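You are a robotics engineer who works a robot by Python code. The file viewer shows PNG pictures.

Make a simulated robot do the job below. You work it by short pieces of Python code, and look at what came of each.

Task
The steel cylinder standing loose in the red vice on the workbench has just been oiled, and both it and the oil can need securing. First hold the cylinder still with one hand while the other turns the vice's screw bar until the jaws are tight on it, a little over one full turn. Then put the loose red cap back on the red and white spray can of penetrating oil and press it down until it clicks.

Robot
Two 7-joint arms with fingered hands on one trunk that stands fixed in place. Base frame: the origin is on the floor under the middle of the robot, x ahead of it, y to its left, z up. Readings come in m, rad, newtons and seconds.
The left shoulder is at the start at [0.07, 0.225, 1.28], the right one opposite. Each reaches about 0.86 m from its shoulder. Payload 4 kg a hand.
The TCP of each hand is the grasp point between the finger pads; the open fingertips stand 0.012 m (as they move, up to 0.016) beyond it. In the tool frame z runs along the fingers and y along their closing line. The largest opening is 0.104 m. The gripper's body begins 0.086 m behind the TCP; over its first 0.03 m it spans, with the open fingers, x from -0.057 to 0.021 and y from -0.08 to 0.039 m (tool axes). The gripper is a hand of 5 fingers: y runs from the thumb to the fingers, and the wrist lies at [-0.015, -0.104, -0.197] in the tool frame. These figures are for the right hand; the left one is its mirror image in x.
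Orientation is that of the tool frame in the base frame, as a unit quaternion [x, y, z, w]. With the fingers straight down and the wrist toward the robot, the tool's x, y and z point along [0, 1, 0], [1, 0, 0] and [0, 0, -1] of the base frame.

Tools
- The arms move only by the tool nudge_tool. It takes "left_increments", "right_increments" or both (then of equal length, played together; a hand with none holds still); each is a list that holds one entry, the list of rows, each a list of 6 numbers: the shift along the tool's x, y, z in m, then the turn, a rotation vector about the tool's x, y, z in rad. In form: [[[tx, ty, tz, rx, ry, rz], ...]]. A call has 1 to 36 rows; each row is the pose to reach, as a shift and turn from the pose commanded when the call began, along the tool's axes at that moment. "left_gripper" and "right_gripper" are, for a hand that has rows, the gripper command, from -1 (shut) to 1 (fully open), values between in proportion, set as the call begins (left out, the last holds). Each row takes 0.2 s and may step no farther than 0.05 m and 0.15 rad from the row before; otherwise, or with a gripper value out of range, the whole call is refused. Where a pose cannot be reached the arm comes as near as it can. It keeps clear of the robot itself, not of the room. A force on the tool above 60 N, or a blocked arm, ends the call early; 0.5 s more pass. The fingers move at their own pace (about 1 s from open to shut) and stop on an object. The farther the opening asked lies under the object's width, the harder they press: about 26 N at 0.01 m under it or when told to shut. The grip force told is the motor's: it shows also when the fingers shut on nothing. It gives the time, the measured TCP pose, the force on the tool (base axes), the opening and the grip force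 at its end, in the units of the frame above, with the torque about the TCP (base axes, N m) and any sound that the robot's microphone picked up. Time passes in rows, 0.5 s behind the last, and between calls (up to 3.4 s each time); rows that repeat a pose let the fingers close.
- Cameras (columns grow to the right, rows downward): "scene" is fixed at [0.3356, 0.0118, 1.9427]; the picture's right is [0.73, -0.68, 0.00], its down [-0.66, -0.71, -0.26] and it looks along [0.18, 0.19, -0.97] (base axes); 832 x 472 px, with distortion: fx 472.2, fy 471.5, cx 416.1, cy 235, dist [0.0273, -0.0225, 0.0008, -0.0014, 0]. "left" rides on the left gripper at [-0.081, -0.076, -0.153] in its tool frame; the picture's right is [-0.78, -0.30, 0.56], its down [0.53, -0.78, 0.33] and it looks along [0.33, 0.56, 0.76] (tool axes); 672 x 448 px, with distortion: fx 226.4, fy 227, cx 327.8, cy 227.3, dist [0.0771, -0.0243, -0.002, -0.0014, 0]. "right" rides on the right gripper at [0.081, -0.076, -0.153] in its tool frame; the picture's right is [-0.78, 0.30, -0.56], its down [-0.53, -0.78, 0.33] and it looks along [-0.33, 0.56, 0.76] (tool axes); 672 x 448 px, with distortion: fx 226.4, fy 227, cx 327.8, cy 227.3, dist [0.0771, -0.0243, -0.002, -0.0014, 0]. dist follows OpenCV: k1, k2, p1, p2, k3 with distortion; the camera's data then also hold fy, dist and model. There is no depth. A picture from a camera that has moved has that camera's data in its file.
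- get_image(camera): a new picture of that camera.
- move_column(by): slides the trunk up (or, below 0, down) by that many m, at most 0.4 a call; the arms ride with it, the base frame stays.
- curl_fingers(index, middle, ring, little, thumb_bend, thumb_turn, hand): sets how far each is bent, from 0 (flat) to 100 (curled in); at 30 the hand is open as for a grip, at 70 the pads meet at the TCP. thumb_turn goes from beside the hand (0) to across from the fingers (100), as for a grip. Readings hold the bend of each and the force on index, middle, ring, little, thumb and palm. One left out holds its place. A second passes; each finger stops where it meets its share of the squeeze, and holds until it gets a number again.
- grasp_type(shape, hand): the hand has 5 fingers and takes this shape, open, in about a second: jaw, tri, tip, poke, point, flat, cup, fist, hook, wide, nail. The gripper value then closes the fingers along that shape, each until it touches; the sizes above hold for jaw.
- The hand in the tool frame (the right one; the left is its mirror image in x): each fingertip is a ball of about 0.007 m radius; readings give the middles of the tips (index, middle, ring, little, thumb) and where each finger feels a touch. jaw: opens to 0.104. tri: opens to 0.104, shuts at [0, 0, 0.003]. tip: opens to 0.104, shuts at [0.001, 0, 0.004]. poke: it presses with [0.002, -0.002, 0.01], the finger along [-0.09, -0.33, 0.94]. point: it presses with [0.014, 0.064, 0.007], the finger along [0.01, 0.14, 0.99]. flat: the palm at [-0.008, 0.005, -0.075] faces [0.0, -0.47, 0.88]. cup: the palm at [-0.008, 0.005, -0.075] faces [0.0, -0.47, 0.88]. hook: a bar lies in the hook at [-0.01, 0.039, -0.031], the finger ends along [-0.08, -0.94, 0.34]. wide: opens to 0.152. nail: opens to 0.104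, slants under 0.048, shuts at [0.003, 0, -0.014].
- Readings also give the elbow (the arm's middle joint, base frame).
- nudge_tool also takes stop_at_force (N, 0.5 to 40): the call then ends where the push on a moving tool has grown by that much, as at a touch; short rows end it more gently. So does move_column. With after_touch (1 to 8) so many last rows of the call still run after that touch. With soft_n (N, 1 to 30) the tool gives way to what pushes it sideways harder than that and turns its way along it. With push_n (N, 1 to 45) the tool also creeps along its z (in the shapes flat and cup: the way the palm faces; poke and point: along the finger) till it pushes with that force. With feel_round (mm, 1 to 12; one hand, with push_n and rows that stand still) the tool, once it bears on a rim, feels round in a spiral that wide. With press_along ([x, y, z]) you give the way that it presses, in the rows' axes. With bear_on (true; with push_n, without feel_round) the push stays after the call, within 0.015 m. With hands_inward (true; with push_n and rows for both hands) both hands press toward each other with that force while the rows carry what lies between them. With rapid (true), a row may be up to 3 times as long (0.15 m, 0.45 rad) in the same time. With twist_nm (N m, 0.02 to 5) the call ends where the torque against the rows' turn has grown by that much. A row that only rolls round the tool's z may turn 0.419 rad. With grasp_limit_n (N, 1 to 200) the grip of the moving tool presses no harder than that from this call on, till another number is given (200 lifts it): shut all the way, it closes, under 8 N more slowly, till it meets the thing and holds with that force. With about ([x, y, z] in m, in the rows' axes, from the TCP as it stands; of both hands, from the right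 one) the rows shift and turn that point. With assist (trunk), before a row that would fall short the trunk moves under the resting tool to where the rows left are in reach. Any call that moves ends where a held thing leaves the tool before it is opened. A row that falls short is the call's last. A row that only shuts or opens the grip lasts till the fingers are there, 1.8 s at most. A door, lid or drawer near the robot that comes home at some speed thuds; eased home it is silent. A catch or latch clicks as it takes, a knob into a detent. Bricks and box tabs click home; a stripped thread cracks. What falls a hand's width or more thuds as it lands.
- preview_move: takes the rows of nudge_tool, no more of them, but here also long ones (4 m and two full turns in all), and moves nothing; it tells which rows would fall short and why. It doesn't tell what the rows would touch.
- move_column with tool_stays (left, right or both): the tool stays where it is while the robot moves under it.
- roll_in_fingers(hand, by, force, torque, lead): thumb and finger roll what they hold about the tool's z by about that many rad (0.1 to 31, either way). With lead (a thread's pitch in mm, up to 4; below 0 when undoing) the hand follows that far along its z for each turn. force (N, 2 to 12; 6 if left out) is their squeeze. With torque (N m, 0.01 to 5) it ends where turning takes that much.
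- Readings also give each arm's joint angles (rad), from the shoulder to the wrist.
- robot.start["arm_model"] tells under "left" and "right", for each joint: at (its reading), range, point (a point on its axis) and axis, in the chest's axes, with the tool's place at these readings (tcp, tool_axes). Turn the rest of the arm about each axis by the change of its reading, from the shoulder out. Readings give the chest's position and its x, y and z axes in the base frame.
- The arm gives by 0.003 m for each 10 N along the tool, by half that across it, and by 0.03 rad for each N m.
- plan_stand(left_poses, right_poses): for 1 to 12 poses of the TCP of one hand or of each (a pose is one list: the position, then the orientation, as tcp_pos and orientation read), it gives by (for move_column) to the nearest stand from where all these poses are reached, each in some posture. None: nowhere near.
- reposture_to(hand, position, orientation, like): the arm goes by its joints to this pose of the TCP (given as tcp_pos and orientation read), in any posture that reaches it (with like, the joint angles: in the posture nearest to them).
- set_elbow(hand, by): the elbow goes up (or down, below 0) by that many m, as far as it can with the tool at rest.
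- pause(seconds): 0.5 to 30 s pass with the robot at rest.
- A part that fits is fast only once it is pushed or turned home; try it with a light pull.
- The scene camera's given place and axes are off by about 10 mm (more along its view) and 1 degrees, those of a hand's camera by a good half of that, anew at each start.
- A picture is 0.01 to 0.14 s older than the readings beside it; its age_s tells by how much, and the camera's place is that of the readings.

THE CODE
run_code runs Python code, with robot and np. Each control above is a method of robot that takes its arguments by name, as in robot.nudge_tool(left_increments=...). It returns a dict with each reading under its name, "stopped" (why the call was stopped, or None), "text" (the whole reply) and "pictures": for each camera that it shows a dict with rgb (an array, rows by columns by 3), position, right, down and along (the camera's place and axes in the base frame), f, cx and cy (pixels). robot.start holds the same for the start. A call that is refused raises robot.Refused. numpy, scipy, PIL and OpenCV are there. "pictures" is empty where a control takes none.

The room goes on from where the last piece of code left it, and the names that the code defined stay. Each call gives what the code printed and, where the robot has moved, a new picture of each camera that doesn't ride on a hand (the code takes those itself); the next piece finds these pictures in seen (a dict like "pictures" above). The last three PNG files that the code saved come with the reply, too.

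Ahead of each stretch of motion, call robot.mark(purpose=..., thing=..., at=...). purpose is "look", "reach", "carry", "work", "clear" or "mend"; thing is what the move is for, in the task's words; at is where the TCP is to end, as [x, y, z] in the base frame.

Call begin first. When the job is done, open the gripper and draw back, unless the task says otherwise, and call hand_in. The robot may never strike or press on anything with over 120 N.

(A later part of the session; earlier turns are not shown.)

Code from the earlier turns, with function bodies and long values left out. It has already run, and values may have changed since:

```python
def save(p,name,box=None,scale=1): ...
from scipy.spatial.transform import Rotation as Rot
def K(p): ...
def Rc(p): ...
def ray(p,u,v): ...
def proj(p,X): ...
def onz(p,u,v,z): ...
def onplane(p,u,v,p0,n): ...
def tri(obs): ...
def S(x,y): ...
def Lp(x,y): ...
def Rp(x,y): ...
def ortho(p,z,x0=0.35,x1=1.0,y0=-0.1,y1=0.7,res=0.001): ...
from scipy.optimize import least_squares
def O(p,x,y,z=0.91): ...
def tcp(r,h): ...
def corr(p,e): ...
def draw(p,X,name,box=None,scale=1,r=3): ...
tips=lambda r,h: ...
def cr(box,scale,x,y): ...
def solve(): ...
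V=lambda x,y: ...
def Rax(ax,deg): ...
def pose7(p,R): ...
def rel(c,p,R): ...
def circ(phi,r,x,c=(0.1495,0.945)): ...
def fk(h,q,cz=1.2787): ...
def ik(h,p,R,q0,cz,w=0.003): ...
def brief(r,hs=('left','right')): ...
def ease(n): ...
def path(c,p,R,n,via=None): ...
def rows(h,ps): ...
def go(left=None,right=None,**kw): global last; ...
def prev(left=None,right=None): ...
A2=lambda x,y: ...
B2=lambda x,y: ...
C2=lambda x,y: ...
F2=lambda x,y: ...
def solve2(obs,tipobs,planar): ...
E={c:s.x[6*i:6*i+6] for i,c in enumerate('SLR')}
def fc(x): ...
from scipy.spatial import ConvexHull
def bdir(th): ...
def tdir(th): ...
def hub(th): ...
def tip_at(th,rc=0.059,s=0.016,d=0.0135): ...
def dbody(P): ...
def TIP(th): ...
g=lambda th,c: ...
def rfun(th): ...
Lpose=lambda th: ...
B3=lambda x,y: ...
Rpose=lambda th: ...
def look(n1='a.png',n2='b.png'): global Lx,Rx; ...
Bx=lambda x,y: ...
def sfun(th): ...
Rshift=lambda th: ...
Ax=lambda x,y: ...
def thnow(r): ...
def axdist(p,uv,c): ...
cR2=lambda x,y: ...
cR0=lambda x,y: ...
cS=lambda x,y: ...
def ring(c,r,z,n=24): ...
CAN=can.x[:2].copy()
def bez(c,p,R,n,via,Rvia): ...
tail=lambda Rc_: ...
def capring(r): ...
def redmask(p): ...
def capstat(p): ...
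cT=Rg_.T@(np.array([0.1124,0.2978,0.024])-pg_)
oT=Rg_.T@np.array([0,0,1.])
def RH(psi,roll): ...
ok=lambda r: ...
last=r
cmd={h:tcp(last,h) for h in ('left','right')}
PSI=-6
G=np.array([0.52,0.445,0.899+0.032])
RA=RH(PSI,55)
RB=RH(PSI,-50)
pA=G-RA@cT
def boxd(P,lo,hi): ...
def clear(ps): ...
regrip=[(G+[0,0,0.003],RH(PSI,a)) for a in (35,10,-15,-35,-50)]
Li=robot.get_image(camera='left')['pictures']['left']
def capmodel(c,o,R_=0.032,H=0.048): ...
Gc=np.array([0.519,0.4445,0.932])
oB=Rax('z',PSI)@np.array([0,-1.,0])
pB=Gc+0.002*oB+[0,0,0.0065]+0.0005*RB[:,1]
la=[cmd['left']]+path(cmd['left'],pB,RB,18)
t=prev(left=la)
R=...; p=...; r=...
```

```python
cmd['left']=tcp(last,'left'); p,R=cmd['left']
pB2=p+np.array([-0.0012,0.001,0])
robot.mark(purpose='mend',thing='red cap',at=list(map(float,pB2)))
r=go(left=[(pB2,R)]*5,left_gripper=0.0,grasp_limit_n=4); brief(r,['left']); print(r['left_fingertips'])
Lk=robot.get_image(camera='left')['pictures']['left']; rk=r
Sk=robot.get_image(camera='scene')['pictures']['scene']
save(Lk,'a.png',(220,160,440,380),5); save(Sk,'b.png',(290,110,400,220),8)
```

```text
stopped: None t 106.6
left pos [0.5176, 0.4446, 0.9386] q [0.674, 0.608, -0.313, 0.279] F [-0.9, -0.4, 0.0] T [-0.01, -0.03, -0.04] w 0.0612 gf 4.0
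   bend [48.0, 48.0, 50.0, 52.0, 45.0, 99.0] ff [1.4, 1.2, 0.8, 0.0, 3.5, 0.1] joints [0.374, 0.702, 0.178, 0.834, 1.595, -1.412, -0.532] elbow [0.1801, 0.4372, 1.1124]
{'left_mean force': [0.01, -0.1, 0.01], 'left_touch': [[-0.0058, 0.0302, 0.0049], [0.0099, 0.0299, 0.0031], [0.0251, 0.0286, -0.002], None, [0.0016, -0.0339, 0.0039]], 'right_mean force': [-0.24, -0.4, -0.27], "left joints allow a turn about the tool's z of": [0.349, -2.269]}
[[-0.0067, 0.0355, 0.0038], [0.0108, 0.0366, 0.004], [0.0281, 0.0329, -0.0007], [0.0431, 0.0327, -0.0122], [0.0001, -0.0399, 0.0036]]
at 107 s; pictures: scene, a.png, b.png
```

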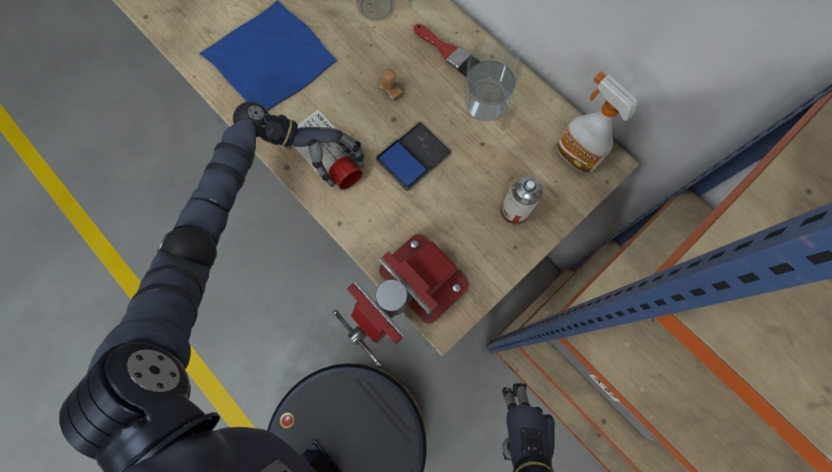

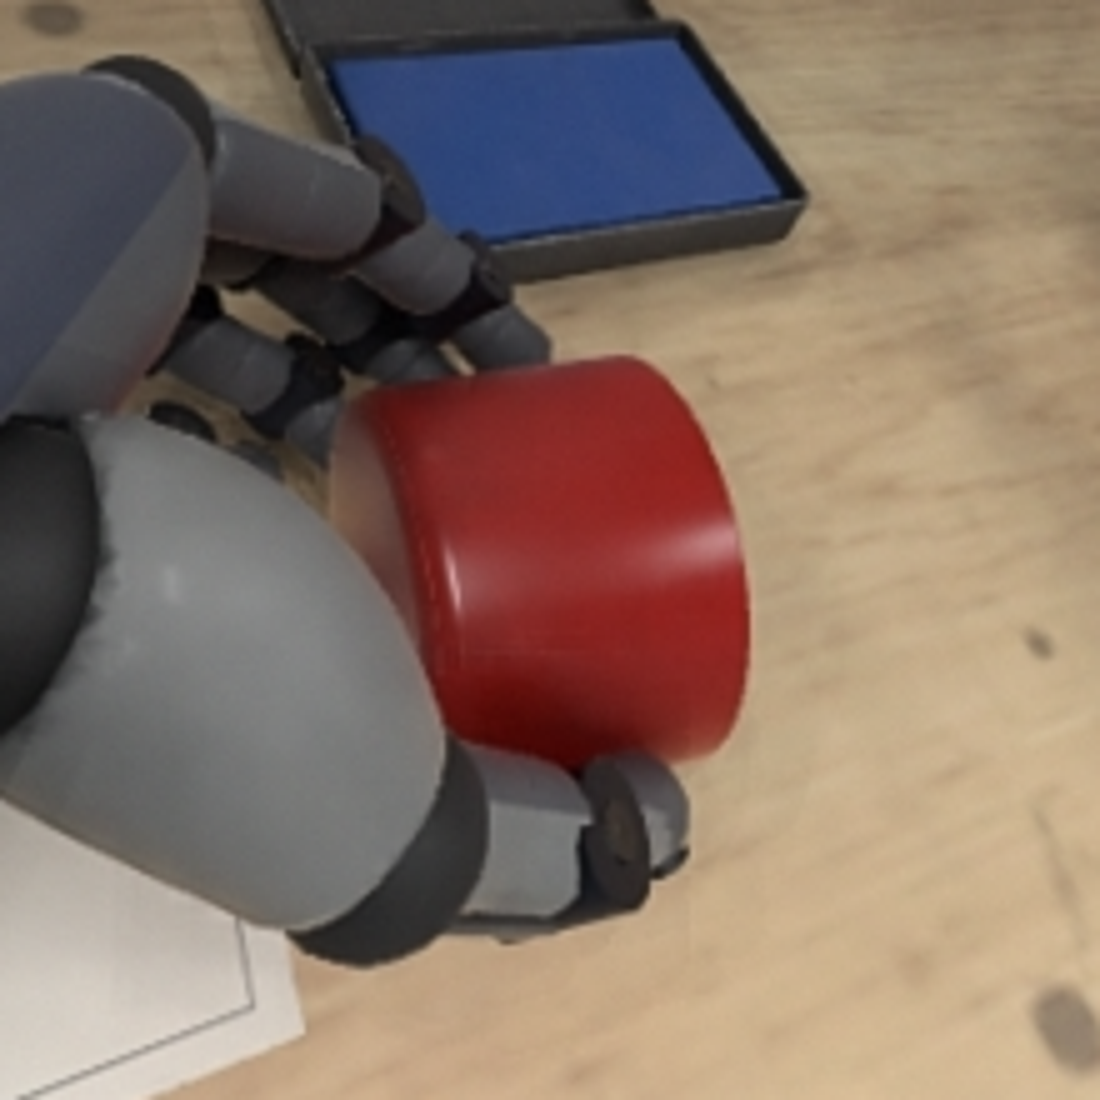

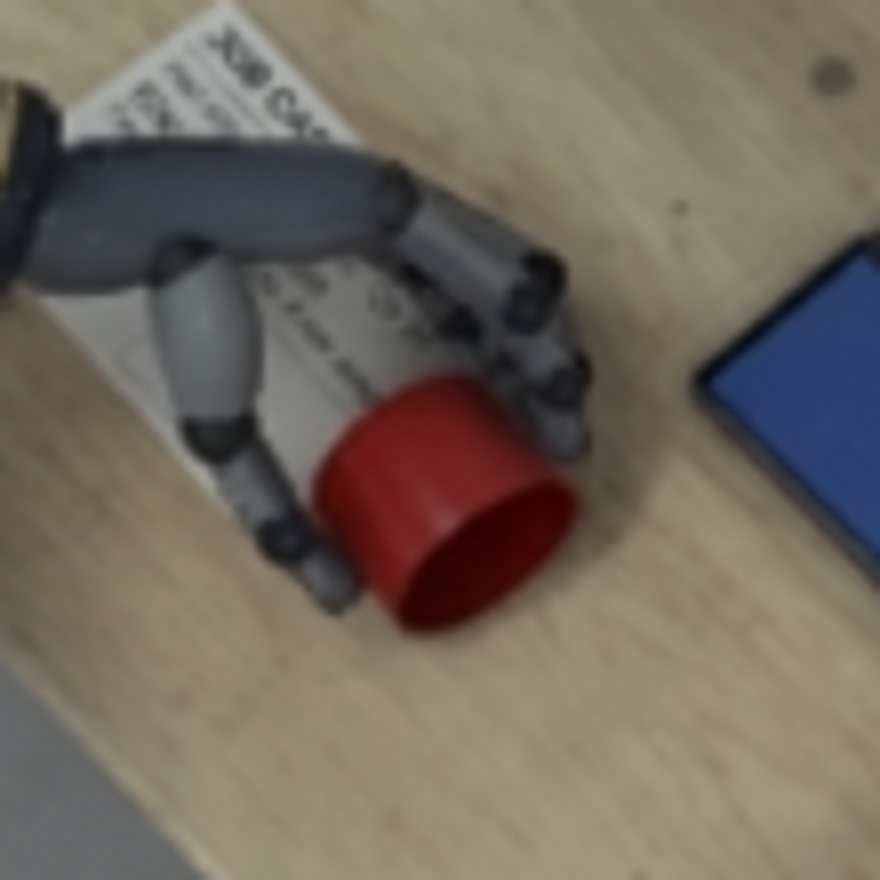

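```python
def capsurf(c,o,R_,H,rr=0.005):
    o=o/np.linalg.norm(o); u=np.cross(o,[1,0.05,0.1]); u/=np.linalg.norm(u); v=np.cross(o,u)
    a=np.linspace(0,2*np.pi,90,endpoint=False); D=np.outer(np.cos(a),u)+np.outer(np.sin(a),v)
    prof=[(R_,0)]+[(R_-rr+rr*np.cos(t),H-rr+rr*np.sin(t)) for t in np.linspace(0,np.pi/2,5)]
    return np.vstack([c-h*o+r_*D for r_,h in prof])   # c = middle of the rim
def silres(p,Xs,uvs):
    eq=ConvexHull(proj(p,Xs)).equations; return (np.array(uvs)@eq[:,:2].T+eq[:,2]).max(1)
cL=lambda x,y: cr((220,160),5,x,y); cS2=lambda x,y: cr((290,110),8,x,y)
eL=[cL(*q) for q in [(400,385),(470,375),(560,361),(620,355),(660,372),(700,430),(730,510),(746,590),(749,660),(740,720),(725,748),(700,759),(345,410),(332,450),(331,500)]]
eS=[cS2(*q) for q in [(315,490),(335,445),(385,400),(440,376),(475,382),(540,460),(570,490),(578,512),(555,555),(500,598),(440,630),(410,628),(380,590)]]
Lkc,Skc=corr(Lk,E['L']),corr(Sk,E['S']); pk,Rk=tcp(rk,'left')
def f(x):
    o=Rax('z',x[3])@Rax('x',x[4])@np.array([0,-1.,0]); Xs=capsurf(x[:3],o,x[5],x[6])
    tc=[pk+Rk@np.array(t) for t in rk['left_touch'] if t]
    tr=[(np.linalg.norm(np.cross(t-x[:3],o))-x[5])/0.001 for t in tc]
    return np.r_[silres(Lkc,Xs,eL)/0.4,silres(Skc,Xs+[x[7],x[8],0],eS)/0.4,tr,x[4]/1.0,(x[2]-x[5]-0.8997)/0.001,(x[5]-0.032)/0.0005,(x[6]-0.048)/0.002,x[7:9]/0.0015]
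s_=least_squares(f,[0.515,0.422,0.932,-6,0,0.032,0.048,0,0],x_scale=[.001]*3+[1,1]+[.001]*4); print(s_.x,s_.fun.round(1))
x=s_.x; CR,CH=x[5],x[6]
o=Rax('z',x[3])@Rax('x',x[4])@np.array([0,-1.,0]); rimT=Rk.T@(x[:3]-pk); oT2=Rk.T@o; print('rim in tool',rimT,'axis',oT2)
def levelR(R0,oT):
    o=R0@oT; ax=np.cross(o,[0,0,-1.]); return Rot.from_rotvec(ax/np.linalg.norm(ax)*np.arccos(-o[2])).as_matrix()@R0
RC=levelR(RH(-55,40),oT2); pC=np.array([*CAN,1.078])-RC@rimT; print(pC,RC@oT2)
cmd['left']=tcp(last,'left')
l1=path(cmd['left'],cmd['left'][0]+[0,0,0.02],cmd['left'][1],3)
l2=path(l1[-1],pC,RC,22,via=[[0.52,0.44,1.09],[0.64,0.26,1.16]])
clear(l2); prev(left=l1+l2+[(pC-[0,0,0.06],RC)])
```

```text
[ 0.5155  0.4259  0.9348 -4.784  -0.4489  0.0321  0.0444 -0.0007 -0.0015] [-0.2  0.2  1.3  0.5  1.2 -0.1 -0.9 -0.9 -0.3  1.1  1.5 -0.6  0.4  0.5 -0.1 -1.4 -0.3 -0.3 -0.4 -1.9 -3.  -1.7  0.3  0.6 -1.3 -0.8 -1.9 -2.9 -1.1 -1.1  0.5
  1.4 -0.4  3.   0.1 -1.8 -0.5 -1. ]
rim in tool [-0.0093 -0.0001  0.0168] axis [-0.6542  0.0214  0.756 ]
[0.7441 0.1188 1.0968] [-0. -0. -1.]
bench, vice clearance {'cam': (np.float64(0.23), np.float64(0.118)), 'wrist': (np.float64(0.188), np.float64(0.217)), 'idx': (np.float64(0.073), np.float64(0.131)), 'little': (np.float64(0.048), np.float64(0.176)), 'thumb': (np.float64(0.067), np.float64(0.102))}
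every row is in reach
left fingertips at the last pose, as now bent (base frame): [[0.763, 0.088, 1.031], [0.774, 0.095, 1.042], [0.781, 0.103, 1.057], [0.784, 0.105, 1.076], [0.723, 0.152, 1.037]]
at 107 s; pictures: scene
```

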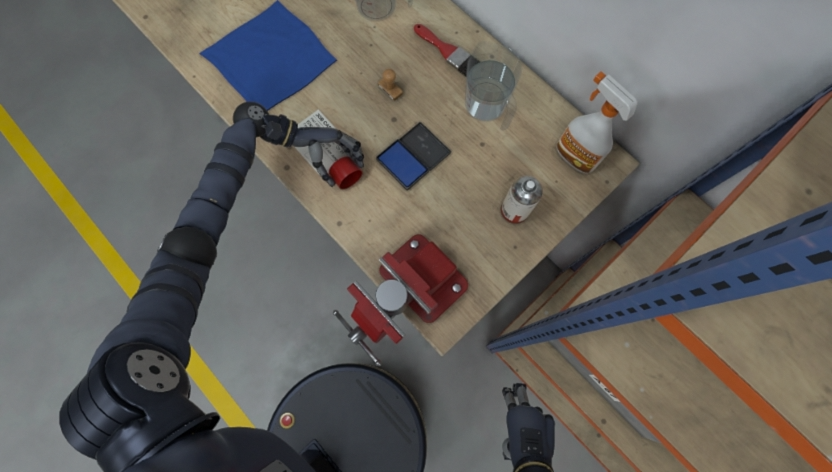

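```python
robot.mark(purpose='carry',thing='red cap',at=list(map(float,pC)))
print(capstat(Lk))
r=go(left=l1); print(r['stopped'],r['left_finger forces'],r['left_bend'])
Ll=robot.get_image(camera='left')['pictures']['left']; a,b=capstat(Lk),capstat(Ll); print(b)
if ok(r) and abs(a[1]-b[1])<2.5 and abs(a[2]-b[2])<2.5:
    r=go(left=l2); brief(r,['left'])
rm=r; p,R=tcp(r,'left'); print('rim',p+R@rimT,'axis',R@oT2)
Lm=robot.get_image(camera='left')['pictures']['left']; Rm=robot.get_image(camera='right')['pictures']['right']; Sm=robot.get_image(camera='scene')['pictures']['scene']
canX=np.array(ring(CAN,0.0323,0.902)+ring(CAN,0.0323,1.0256)+ring(CAN,0.007,1.0592,8))
def capdots(r): 
    p,R=tcp(r,'left'); return capmodel(p+R@(rimT-oT2*CH/2),R@oT2,CR,CH)
draw(corr(Lm,E['L']),np.r_[capdots(r),canX],'a.png',(260,160,560,380),4.5,2)
u,v=proj(corr(Rm,E['R']),[*CAN,1.05])[0]; bR=(int(u)-50,int(v)-50,int(u)+50,int(v)+50); print(bR)
draw(corr(Rm,E['R']),np.r_[capdots(r),canX],'b.png',bR,9,2)
draw(corr(Sm,E['S']),np.r_[capdots(r),canX],'c.png',(480,140,580,240),9,2)
```

```text
(np.int64(4944), np.float64(332.67), np.float64(271.61), np.int64(369), np.int64(231))
None [1.2, 1.2, 0.8, 0.0, 3.4, 0.0] [48.0, 48.0, 50.0, 52.0, 45.0, 99.0]
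(np.int64(4934), np.float64(332.59), np.float64(271.51), np.int64(369), np.int64(232))
stopped: None t 112.5
left pos [0.7437, 0.1172, 1.099] q [0.894, 0.279, 0.332, -0.111] F [-0.1, 0.3, -0.5] T [-0.01, 0.01, -0.01] w 0.0612 gf 4.2
   bend [48.0, 48.0, 50.0, 52.0, 45.0, 100.0] ff [1.1, 1.3, 1.0, 0.1, 3.3, 0.0] joints [0.972, 0.281, -0.768, 1.307, 0.443, -1.066, -0.531] elbow [0.3411, 0.3026, 1.1712]
{'left_touch': [[-0.0053, 0.0296, 0.0054], [0.0094, 0.0288, 0.0038], [0.0249, 0.0295, -0.0015], None, [0.0009, -0.0342, 0.0043]], "left joints allow a turn about the tool's z of": [1.222, -1.92]}
rim [0.7468 0.1198 1.0802] axis [ 0.0064 -0.0056 -1.    ]
(366, -12, 466, 88)
at 112 s; pictures: scene, a.png, b.png, c.png
```

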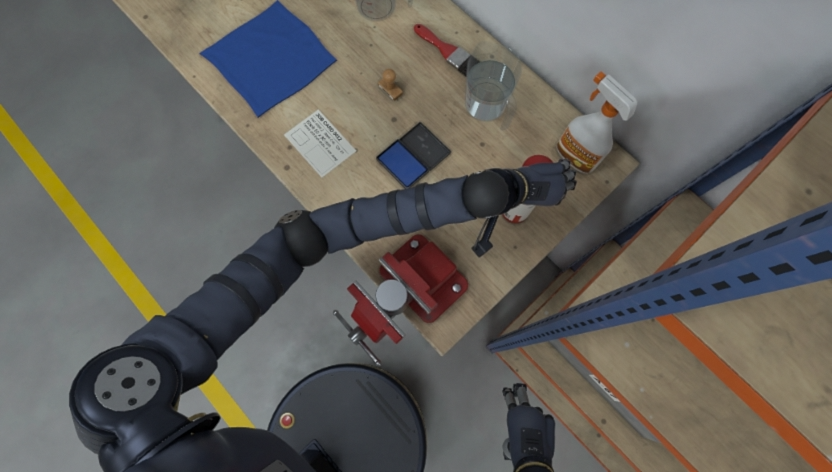

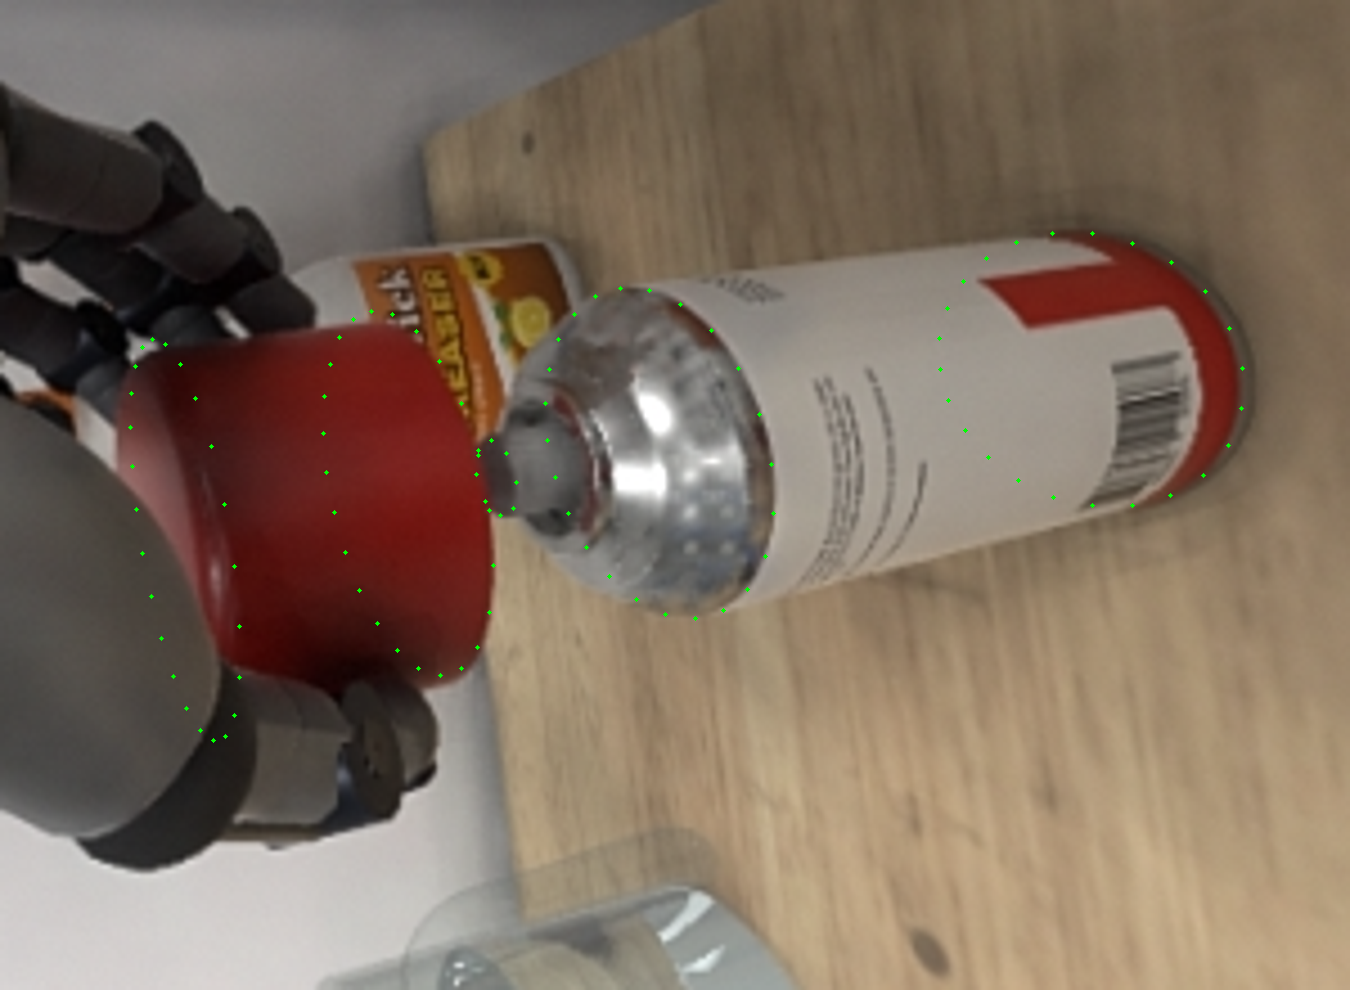

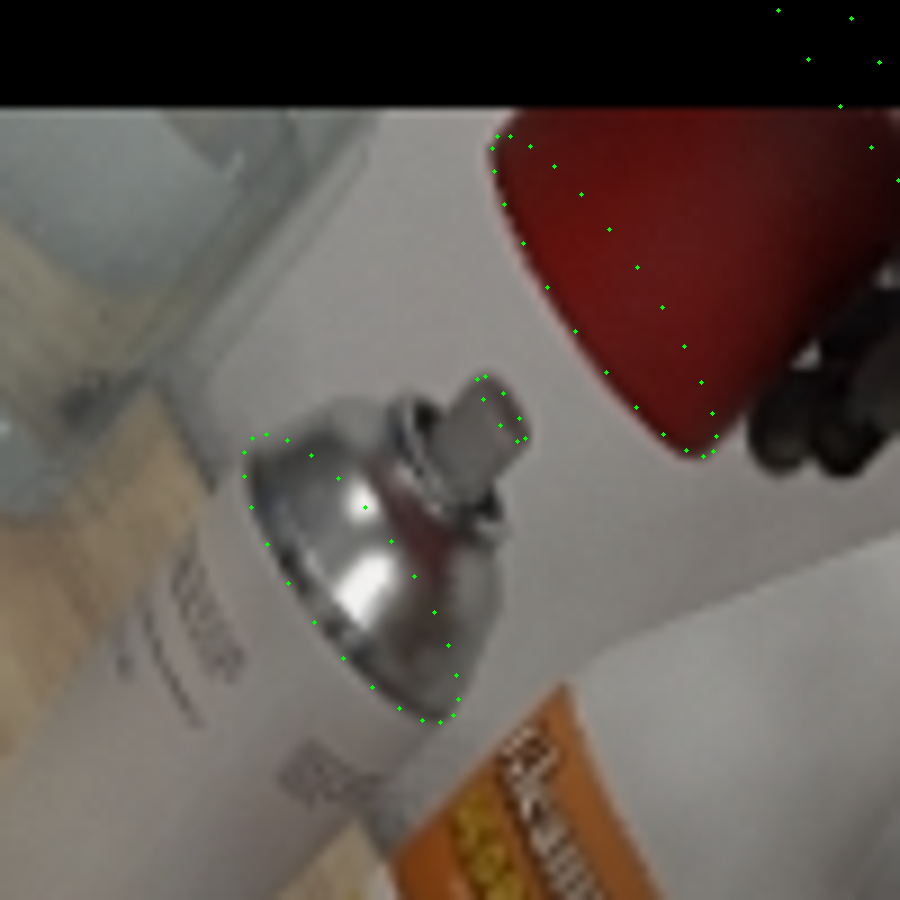

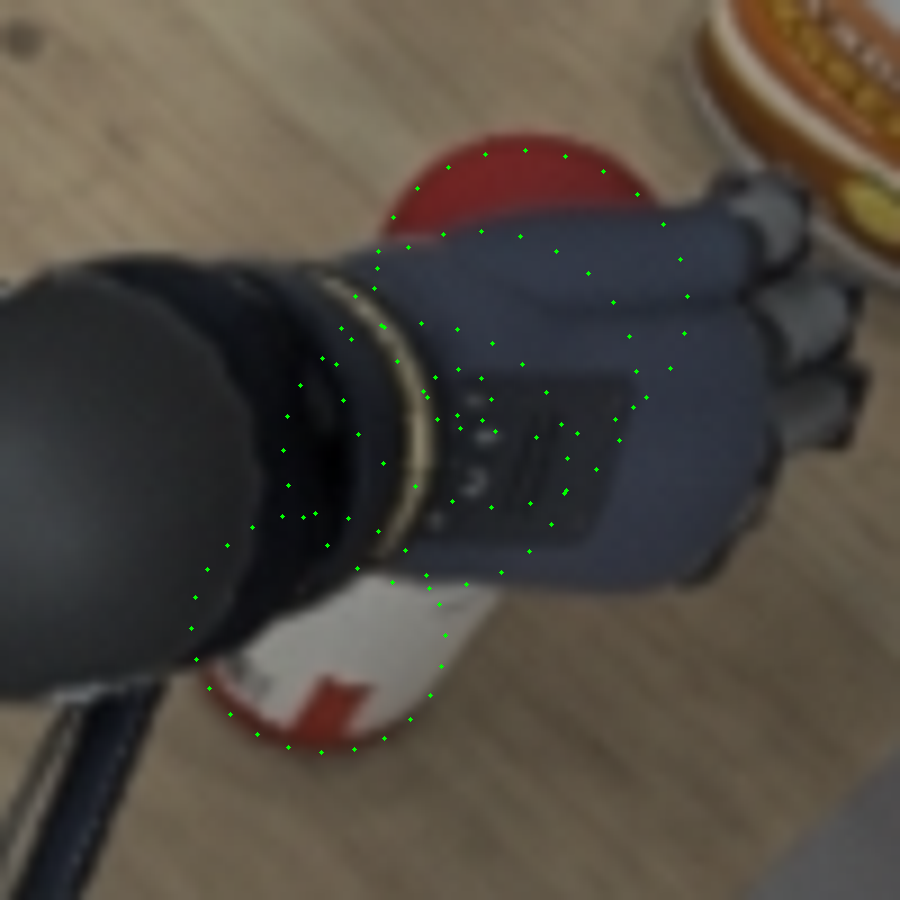

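```python
from scipy.ndimage import map_coordinates
def refine(p,uvs,Xs,span=3.0):
    a=np.asarray(p['rgb']).astype(float); eq=ConvexHull(proj(p,Xs)).equations; out=[]
    for uv in uvs:
        n=eq[np.argmax(eq[:,:2]@uv+eq[:,2]),:2]; t=np.array([-n[1],n[0]]); s=np.arange(-span,span+.01,0.1)
        prof=np.mean([[map_coordinates(a[...,c],[uv[1]+s*n[1]+k*t[1],uv[0]+s*n[0]+k*t[0]],order=3,mode='nearest') for c in range(3)] for k in (-0.7,0,0.7)],0)
        lum=0.3*prof[0]+0.59*prof[1]+0.11*prof[2]; gr=np.abs(np.gradient(lum)); gr=np.convolve(gr,np.ones(7)/7,'same')
        out.append(uv+n*s[np.argmax(gr*np.exp(-(s/2.5)**2))])
    return out
cLm=lambda x,y: cr((260,160),4.5,x,y); cRm=lambda x,y: cr((366,-12),9,x,y); cSm=lambda x,y: cr((480,140),9,x,y)
Lmc,Rmc,Smc=corr(Lm,E['L']),corr(Rm,E['R']),corr(Sm,E['S']); pm,Rmm=tcp(rm,'left')
X0=capsurf(pm+Rmm@rimT,Rmm@oT2,CR,CH)
eL=refine(Lmc,[cLm(*q) for q in [(250,337),(330,325),(350,323),(385,321),(415,335),(445,380),(465,420),(492,535),(494,570),(487,630),(468,672),(445,686),(119,410),(118,445)]],X0)
eR=refine(Rmc,[cRm(*q) for q in [(505,125),(493,150),(497,180),(525,248),(575,335),(635,412),(690,458),(712,450),(735,420)]],X0)
eS=refine(Smc,[cSm(*q) for q in [(390,220),(420,175),(470,142),(525,131),(580,142),(630,175)]],X0)
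def f(x):
    o=np.array([x[3],x[4],-1.]); o/=np.linalg.norm(o); Xs=capsurf(x[:3],o,x[5],x[6])
    tc=[pm+Rmm@np.array(t) for t in rm['left_touch'] if t]
    tr=[(np.linalg.norm(np.cross(t-x[:3],o))-x[5]+0.0005)/0.001 for t in tc]
    return np.r_[silres(Lmc,Xs,eL)/0.3,silres(Rmc,Xs,eR)/0.4,silres(Smc,Xs,eS)/0.8,tr,(x[5]-0.032)/0.0005,(x[6]-0.047)/0.002]
s_=least_squares(f,np.r_[pm+Rmm@rimT,0,0,0.032,0.046],x_scale=[.001]*3+[.01,.01]+[.001]*2,loss='soft_l1'); print(s_.x,s_.fun.round(1))
print('sigma',np.sqrt(np.diag(np.linalg.inv(s_.jac.T@s_.jac))))
x=s_.x; Xs=capsurf(x[:3],np.array([x[3],x[4],-1.]),x[5],x[6])
# the can in the same two views
def cansurf(c,R_): return np.array(ring(c,R_,0.903,90)+ring(c,R_,1.0256,90))
cL_=refine(Lmc,[cLm(*q) for q in [(660,283),(800,266),(900,253),(1000,241),(760,600),(850,575),(950,547),(1050,521)]],cansurf(CAN,0.0323))
cR_=refine(Rmc,[cRm(*q) for q in [(215,490),(120,606),(40,705),(400,765),(310,860)]],cansurf(CAN,0.0323))
g_=least_squares(lambda y:np.r_[silres(Lmc,cansurf(y[:2],y[2]),cL_)/0.3,silres(Rmc,cansurf(y[:2],y[2]),cR_)/0.5,(y[:2]-CAN)/0.002],[*CAN,0.0323],x_scale=0.001,loss='soft_l1'); print('can',g_.x,g_.fun.round(1),'was',CAN)
hullpts=lambda p,Xs: Xs[ConvexHull(proj(p,Xs)).vertices][::3]
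draw(Lmc,hullpts(Lmc,Xs),'a.png',(270,210,400,330),8,2); draw(Rmc,hullpts(Rmc,Xs),'b.png',(400,0,490,60),10,2)
```

```text
[ 0.7484  0.122   1.0788 -0.0079  0.0199  0.0321  0.0457] [-1.6  0.1  0.7 -1.2  2.5  0.2  5.1 -0.5  0.3 -0.5 -0.   0.  -1.8  0.8 -1.  -0.9 -0.3 -0.  -0.6 -1.3 -0.8  1.2  0.4  0.2  0.5  0.5  0.7  0.7  0.5 -0.3 -1.9
  0.6  2.   0.1 -0.6]
sigma [0.0006 0.0002 0.0005 0.019  0.0092 0.0002 0.0008]
can [0.7476 0.1217 0.0322] [-5.1  1.3  0.8 -0.4 -0.1  0.6 -0.2 -0.  -0.7 -2.8  2.6  0.  -0.1  0.2  0.1] was [0.7471 0.1216]
at 112 s; pictures: a.png, b.png
```

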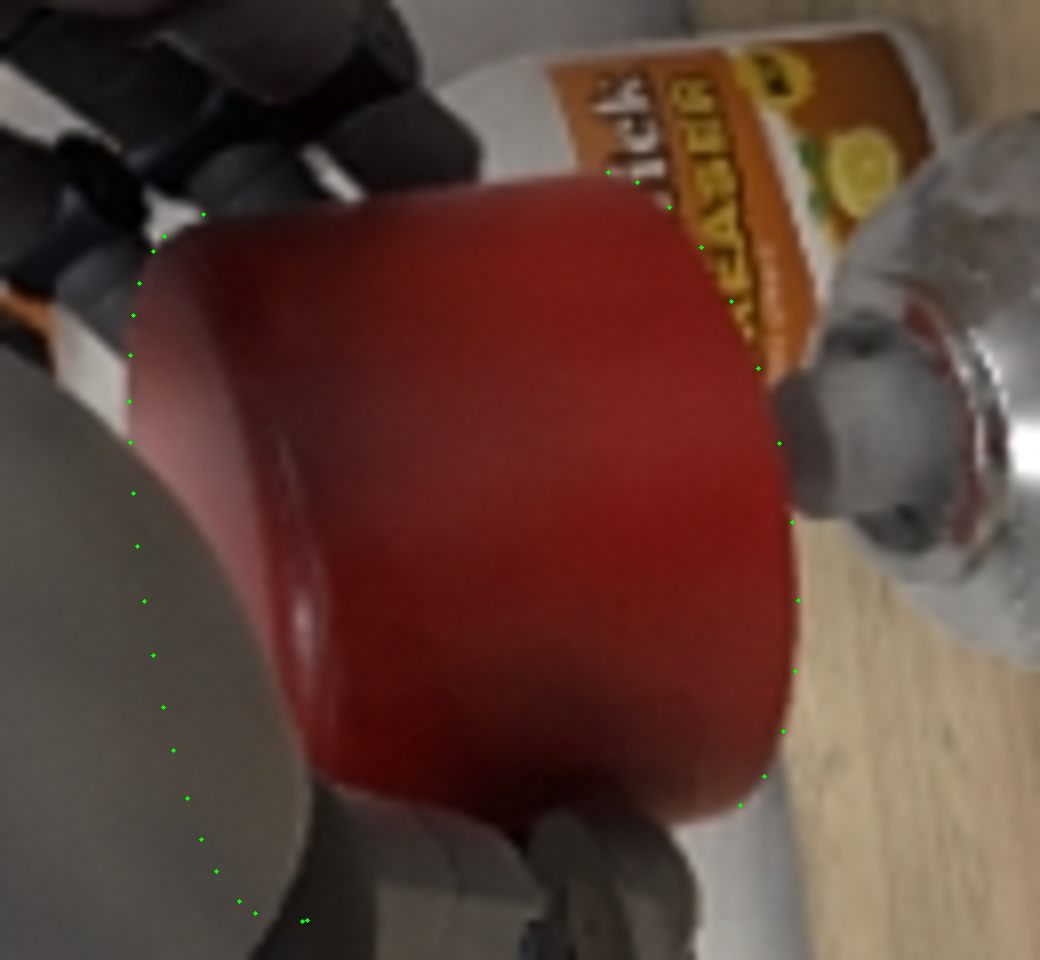

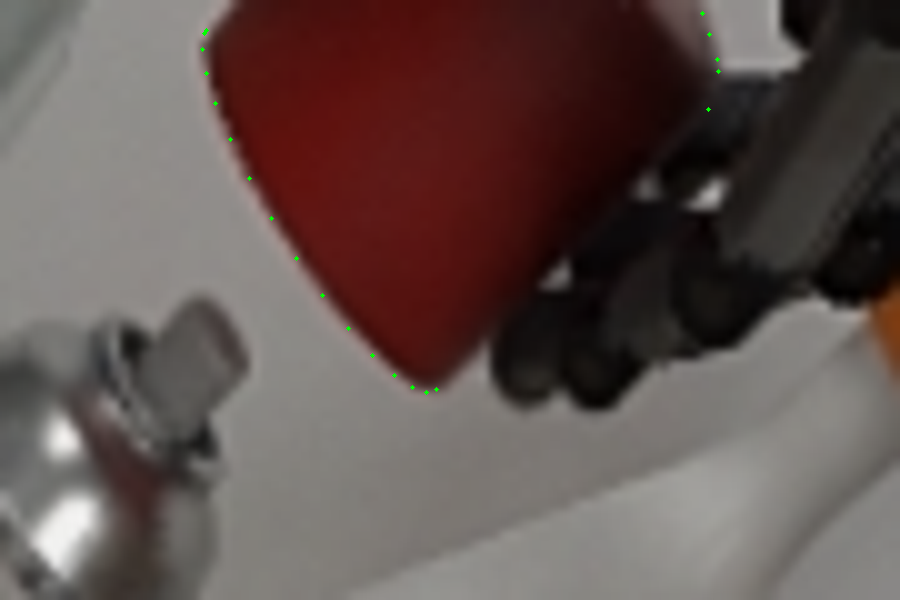

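```python
o=np.array([x[3],x[4],-1.]); o/=np.linalg.norm(o)
rimT=Rmm.T@(x[:3]-pm); oT2=Rmm.T@o; CH=0.0457
CAN2=np.array([0.7475,0.1217])
RC2=levelR(Rmm,oT2); cmd['left']=(pm,Rmm)
zs=[1.073,1.067,1.061,1.055,1.050,1.045,1.040,1.036,1.033,1.031,1.029,1.027,1.025,1.023,1.021,1.019]
la=[(np.array([*CAN2,z])-RC2@rimT,RC2) for z in zs]
robot.mark(purpose='carry',thing='red cap',at=list(map(float,la[-4][0])))
r=go(left=la,stop_at_force=2.5); brief(r,['left']); rn=r
p,R=tcp(r,'left'); print('rim',p+R@rimT,'axis',R@oT2)
def look2(r):
    global Ln,Rn
    Ln=robot.get_image(camera='left')['pictures']['left']; Rn=robot.get_image(camera='right')['pictures']['right']
    save(Ln,'a.png',(260,190,520,360),5); save(Rn,'b.png',(350,0,480,110),8)
look2(r)
```

```text
stopped: stopped in row 14 (left hand): the force on the tool changed by as much as was asked; the commanded pose now lies on the row's line, as far along as the tool got t 115.8
left pos [0.7415, 0.1186, 1.0499] q [0.895, 0.282, 0.33, -0.102] F [-1.1, 0.5, 0.2] T [0.01, 0.03, 0.03] w 0.0608 gf 4.5
   bend [48.0, 48.0, 50.0, 52.0, 45.0, 100.0] ff [1.2, 1.4, 0.9, 0.1, 3.7, 0.0] joints [0.895, 0.278, -0.777, 1.267, 0.405, -0.949, -0.518] elbow [0.3281, 0.304, 1.1514]
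{'left_touch': [[-0.0049, 0.0298, 0.0051], [0.0098, 0.03, 0.0039], [0.0259, 0.0288, -0.0014], None, [0.0023, -0.0341, 0.0038]], "left joints allow a turn about the tool's z of": [1.222, -1.571], 'stopped in row 14 (left hand)': "the force on the tool changed by as much as was asked; the commanded pose now lies on the row's line, as far along as the tool got"}
rim [0.7463 0.123  1.0296] axis [-0.0065  0.0005 -1.    ]
at 116 s; pictures: scene, a.png, b.png
```

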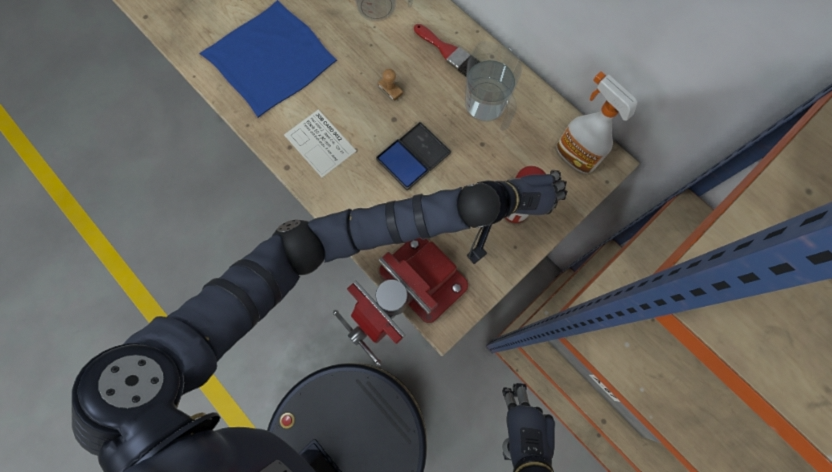

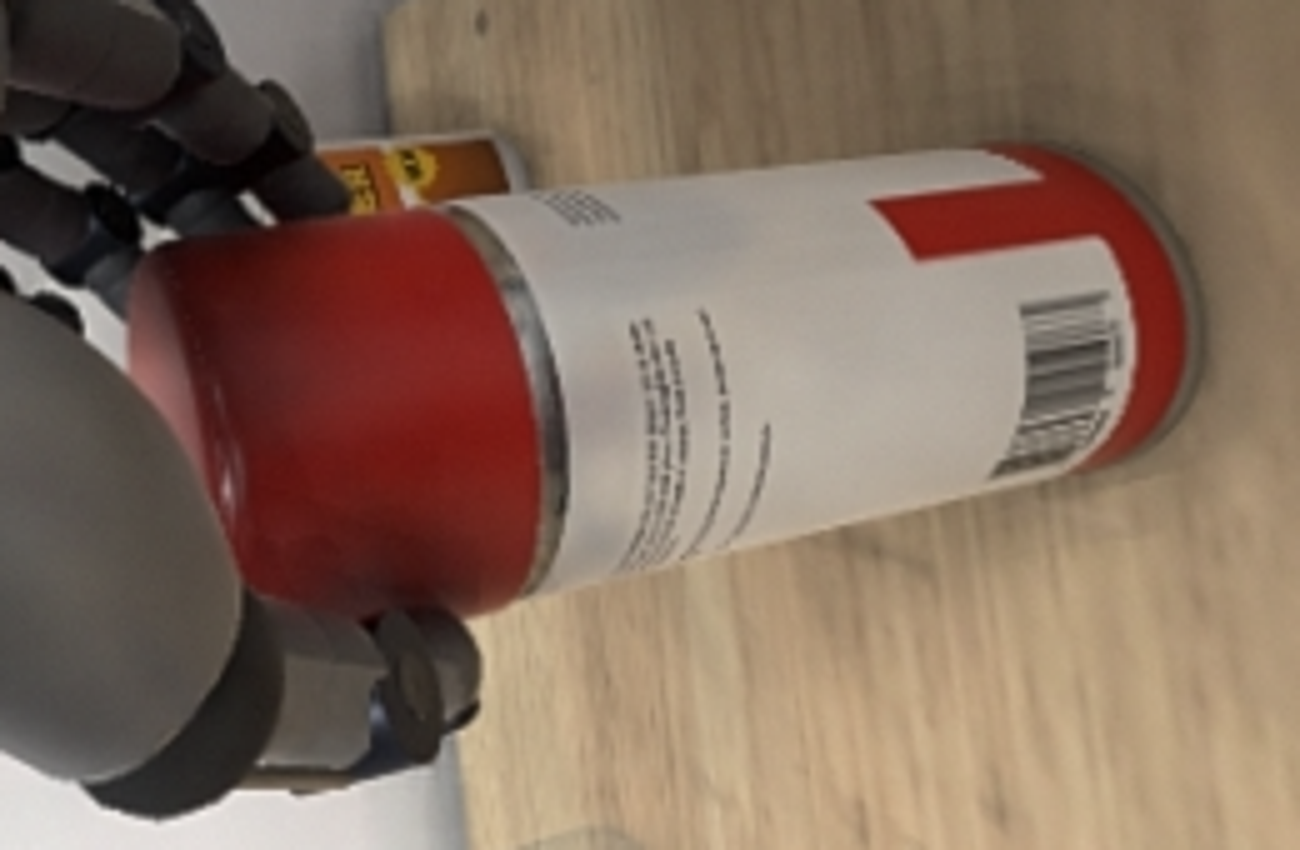

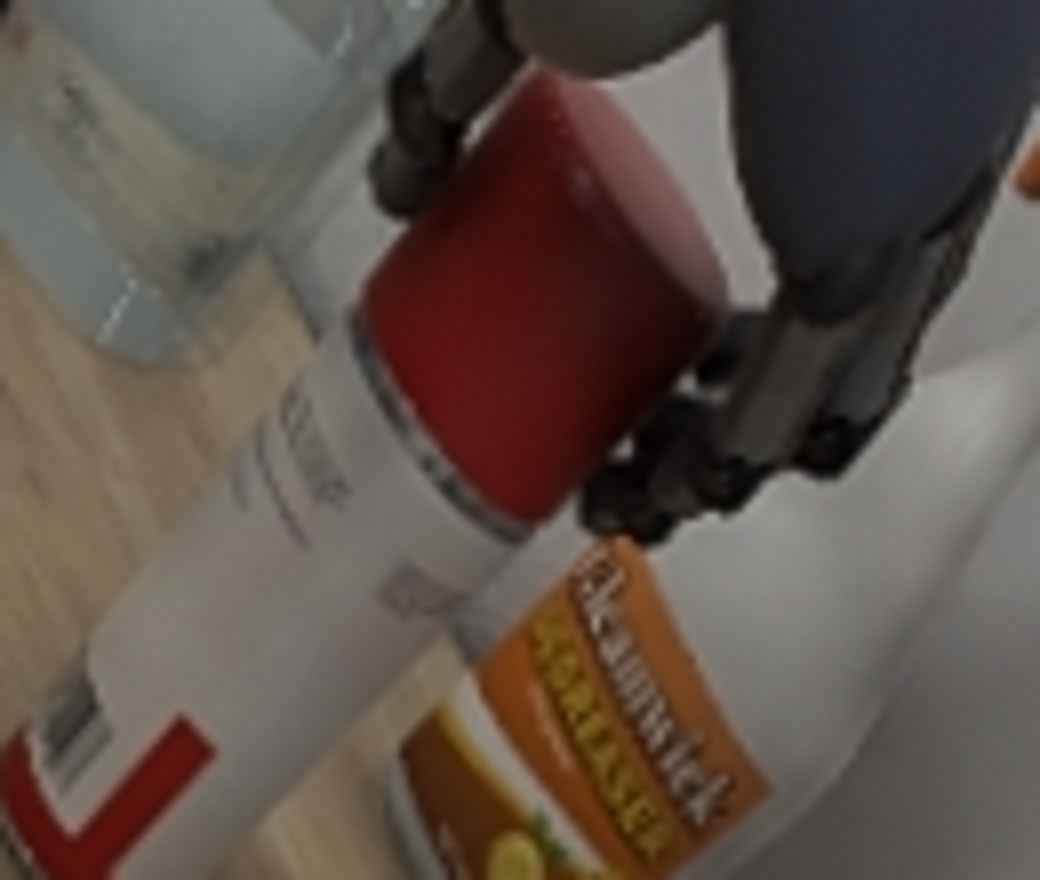

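```python
cmd['left']=tcp(last,'left'); p,R=cmd['left']
fP=np.array([0.09,-0.33,0.94]); fP/=np.linalg.norm(fP); tP=np.array([-0.002,-0.002,0.01])
RP=levelR(RH(-35,0),fP)
pP=np.array([*CAN2,1.118])-RP@tP
up=[(p,R),(p+[0,0,0.003],R),(p+[0,0,0.014],R),(p+[0,0,0.031],R),(p+[0,0,0.048],R)]
ang=np.linalg.norm(Rot.from_matrix(RP@R.T).as_rotvec()); n=int(np.ceil(ang*1.4/0.145)); print(ang,n)
la=up+path(up[-1],pP,RP,n,via=[[p[0],p[1],1.13]])
t=prev(left=la+[(pP-[0,0,0.05],RP)])
tipsT=np.array(last['left_fingertips'])
print('lowest tip while turning',[round(float(min((q+tipsT@Q.T)[:,2])),3) for q,Q in la[4:]])
if t.startswith('every'):
    robot.mark(purpose='reach',thing='red cap (to press it down)',at=list(map(float,pP)))
    r=go(left=la,left_gripper=0.65); brief(r,['left'])
    r=robot.grasp_type(shape='poke',hand='left'); last=r; print(r['left_fingertips'],r['left_bend'])
    look2(r); save(Ln,'a.png',(240,160,520,380),4.5)
```

```text
0.8789889718521472 9
every row is in reach
left fingertips at the last pose, as now bent (base frame): [[0.775, 0.1, 1.086], [0.785, 0.114, 1.085], [0.792, 0.13, 1.086], [0.797, 0.145, 1.096], [0.719, 0.146, 1.061]]
lowest tip while turning [1.091, 1.094, 1.098, 1.1, 1.102, 1.105, 1.108, 1.111, 1.112, 1.111]
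stopped: None t 119.8
left pos [0.7482, 0.125, 1.1283] q [0.873, 0.455, 0.037, 0.171] F [1.0, 0.4, -0.4] T [-0.01, 0.0, 0.02] w 0.0866 gf 0.1
   bend [37.0, 37.0, 37.0, 38.0, 36.0, 98.0] ff [0.0, 0.0, 0.0, 0.0, 0.1, 0.0] joints [0.97, 0.257, -0.387, 1.101, 0.934, -1.072, -0.374] elbow [0.3457, 0.2994, 1.1731]
{"left joints allow a turn about the tool's z of": [0.698, -2.094], 'heard': 'snap'}
[[-0.0017, 0.0066, 0.0043], [0.0092, -0.0033, -0.0415], [0.0247, -0.0063, -0.0512], [0.0382, -0.0077, -0.0573], [-0.0098, 0.0014, -0.0382]] [68.0, 90.0, 92.0, 93.0, 100.0, 95.0]
at 121 s; pictures: scene, b.png, a.png
```

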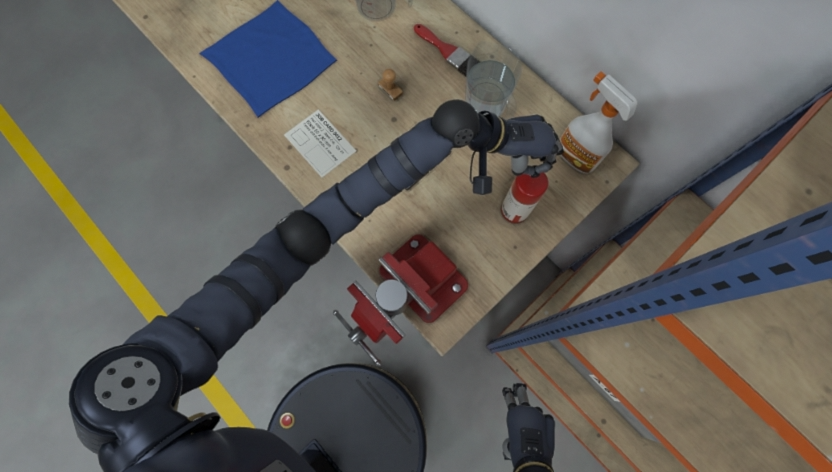

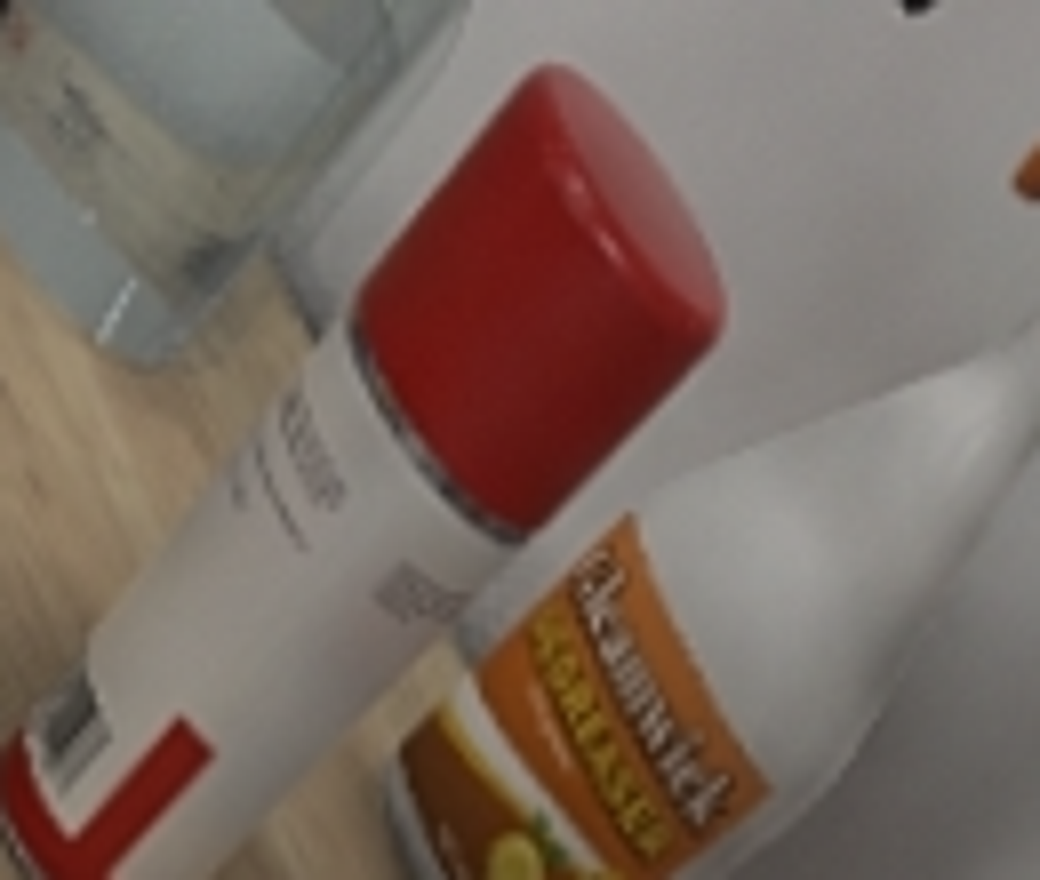

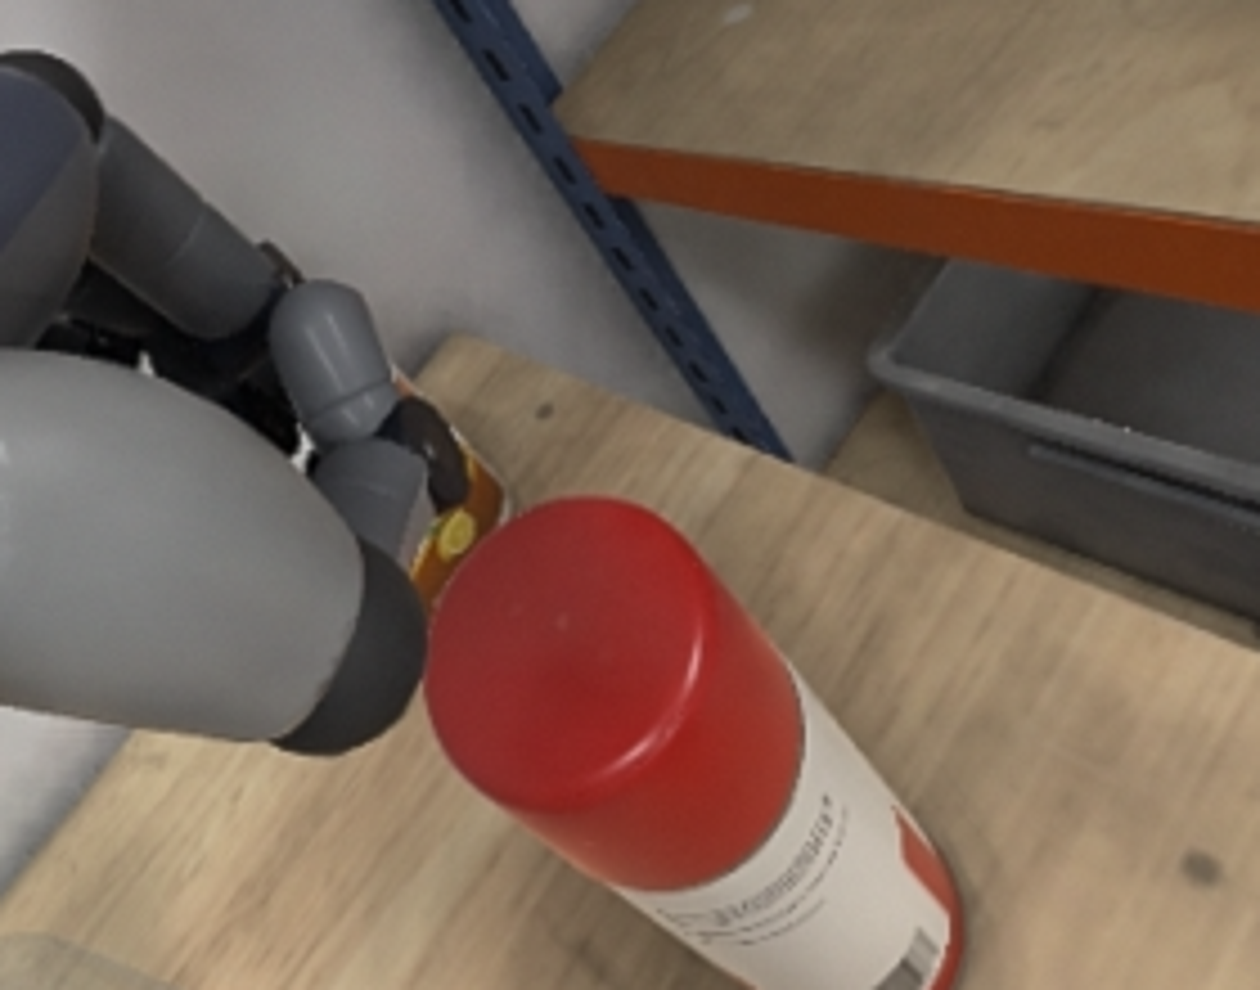

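```python
Rbefore=Rn
p,R=tcp(last,'left'); cmd['left']=(p,R)
zs=[1.113,1.108,1.103,1.098,1.093,1.088,1.083,1.079]+list(np.arange(1.076,1.0535,-0.002))
la=[(np.array([*CAN2,z])-R@tP,R) for z in zs]
robot.mark(purpose='work',thing='red cap',at=list(map(float,np.array([*CAN2,1.072])-R@tP)))
r=go(left=la,stop_at_force=26); brief(r,['left']); print(r['left_fingertips'])
p,R=tcp(r,'left'); print('tip',tips(r,'left')[0], 'touch',[p+R@np.array(t) for t in r.get('left_touch',[]) if t])
look2(r); save(Ln,'a.png',(240,160,520,380),4.5)
```

```text
stopped: None t 125.9
left pos [0.7479, 0.1256, 1.0832] q [0.871, 0.453, 0.046, 0.182] F [-2.4, 2.5, 24.4] T [-0.18, -0.07, 0.04] w 0.0 gf 0.1
   bend [70.0, 93.0, 95.0, 96.0, 100.0, 100.0] ff [24.0, 0.1, 0.0, 0.0, 0.1, 0.0] joints [0.899, 0.244, -0.377, 1.052, 0.962, -0.963, -0.469] elbow [0.3344, 0.2989, 1.1523]
{'left_touch': [[-0.0016, 0.0055, 0.0107], None, None, None, None], "left joints allow a turn about the tool's z of": [0.698, -2.094]}
[[-0.0021, 0.0017, 0.0044], [0.0092, -0.0037, -0.0467], [0.0247, -0.0069, -0.0552], [0.0374, -0.0088, -0.0618], [-0.0063, -0.0032, -0.0413]]
tip [0.7491 0.1218 1.0799] touch [array([0.7538, 0.1185, 1.0754])]
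at 126 s; pictures: scene, b.png, a.png
```

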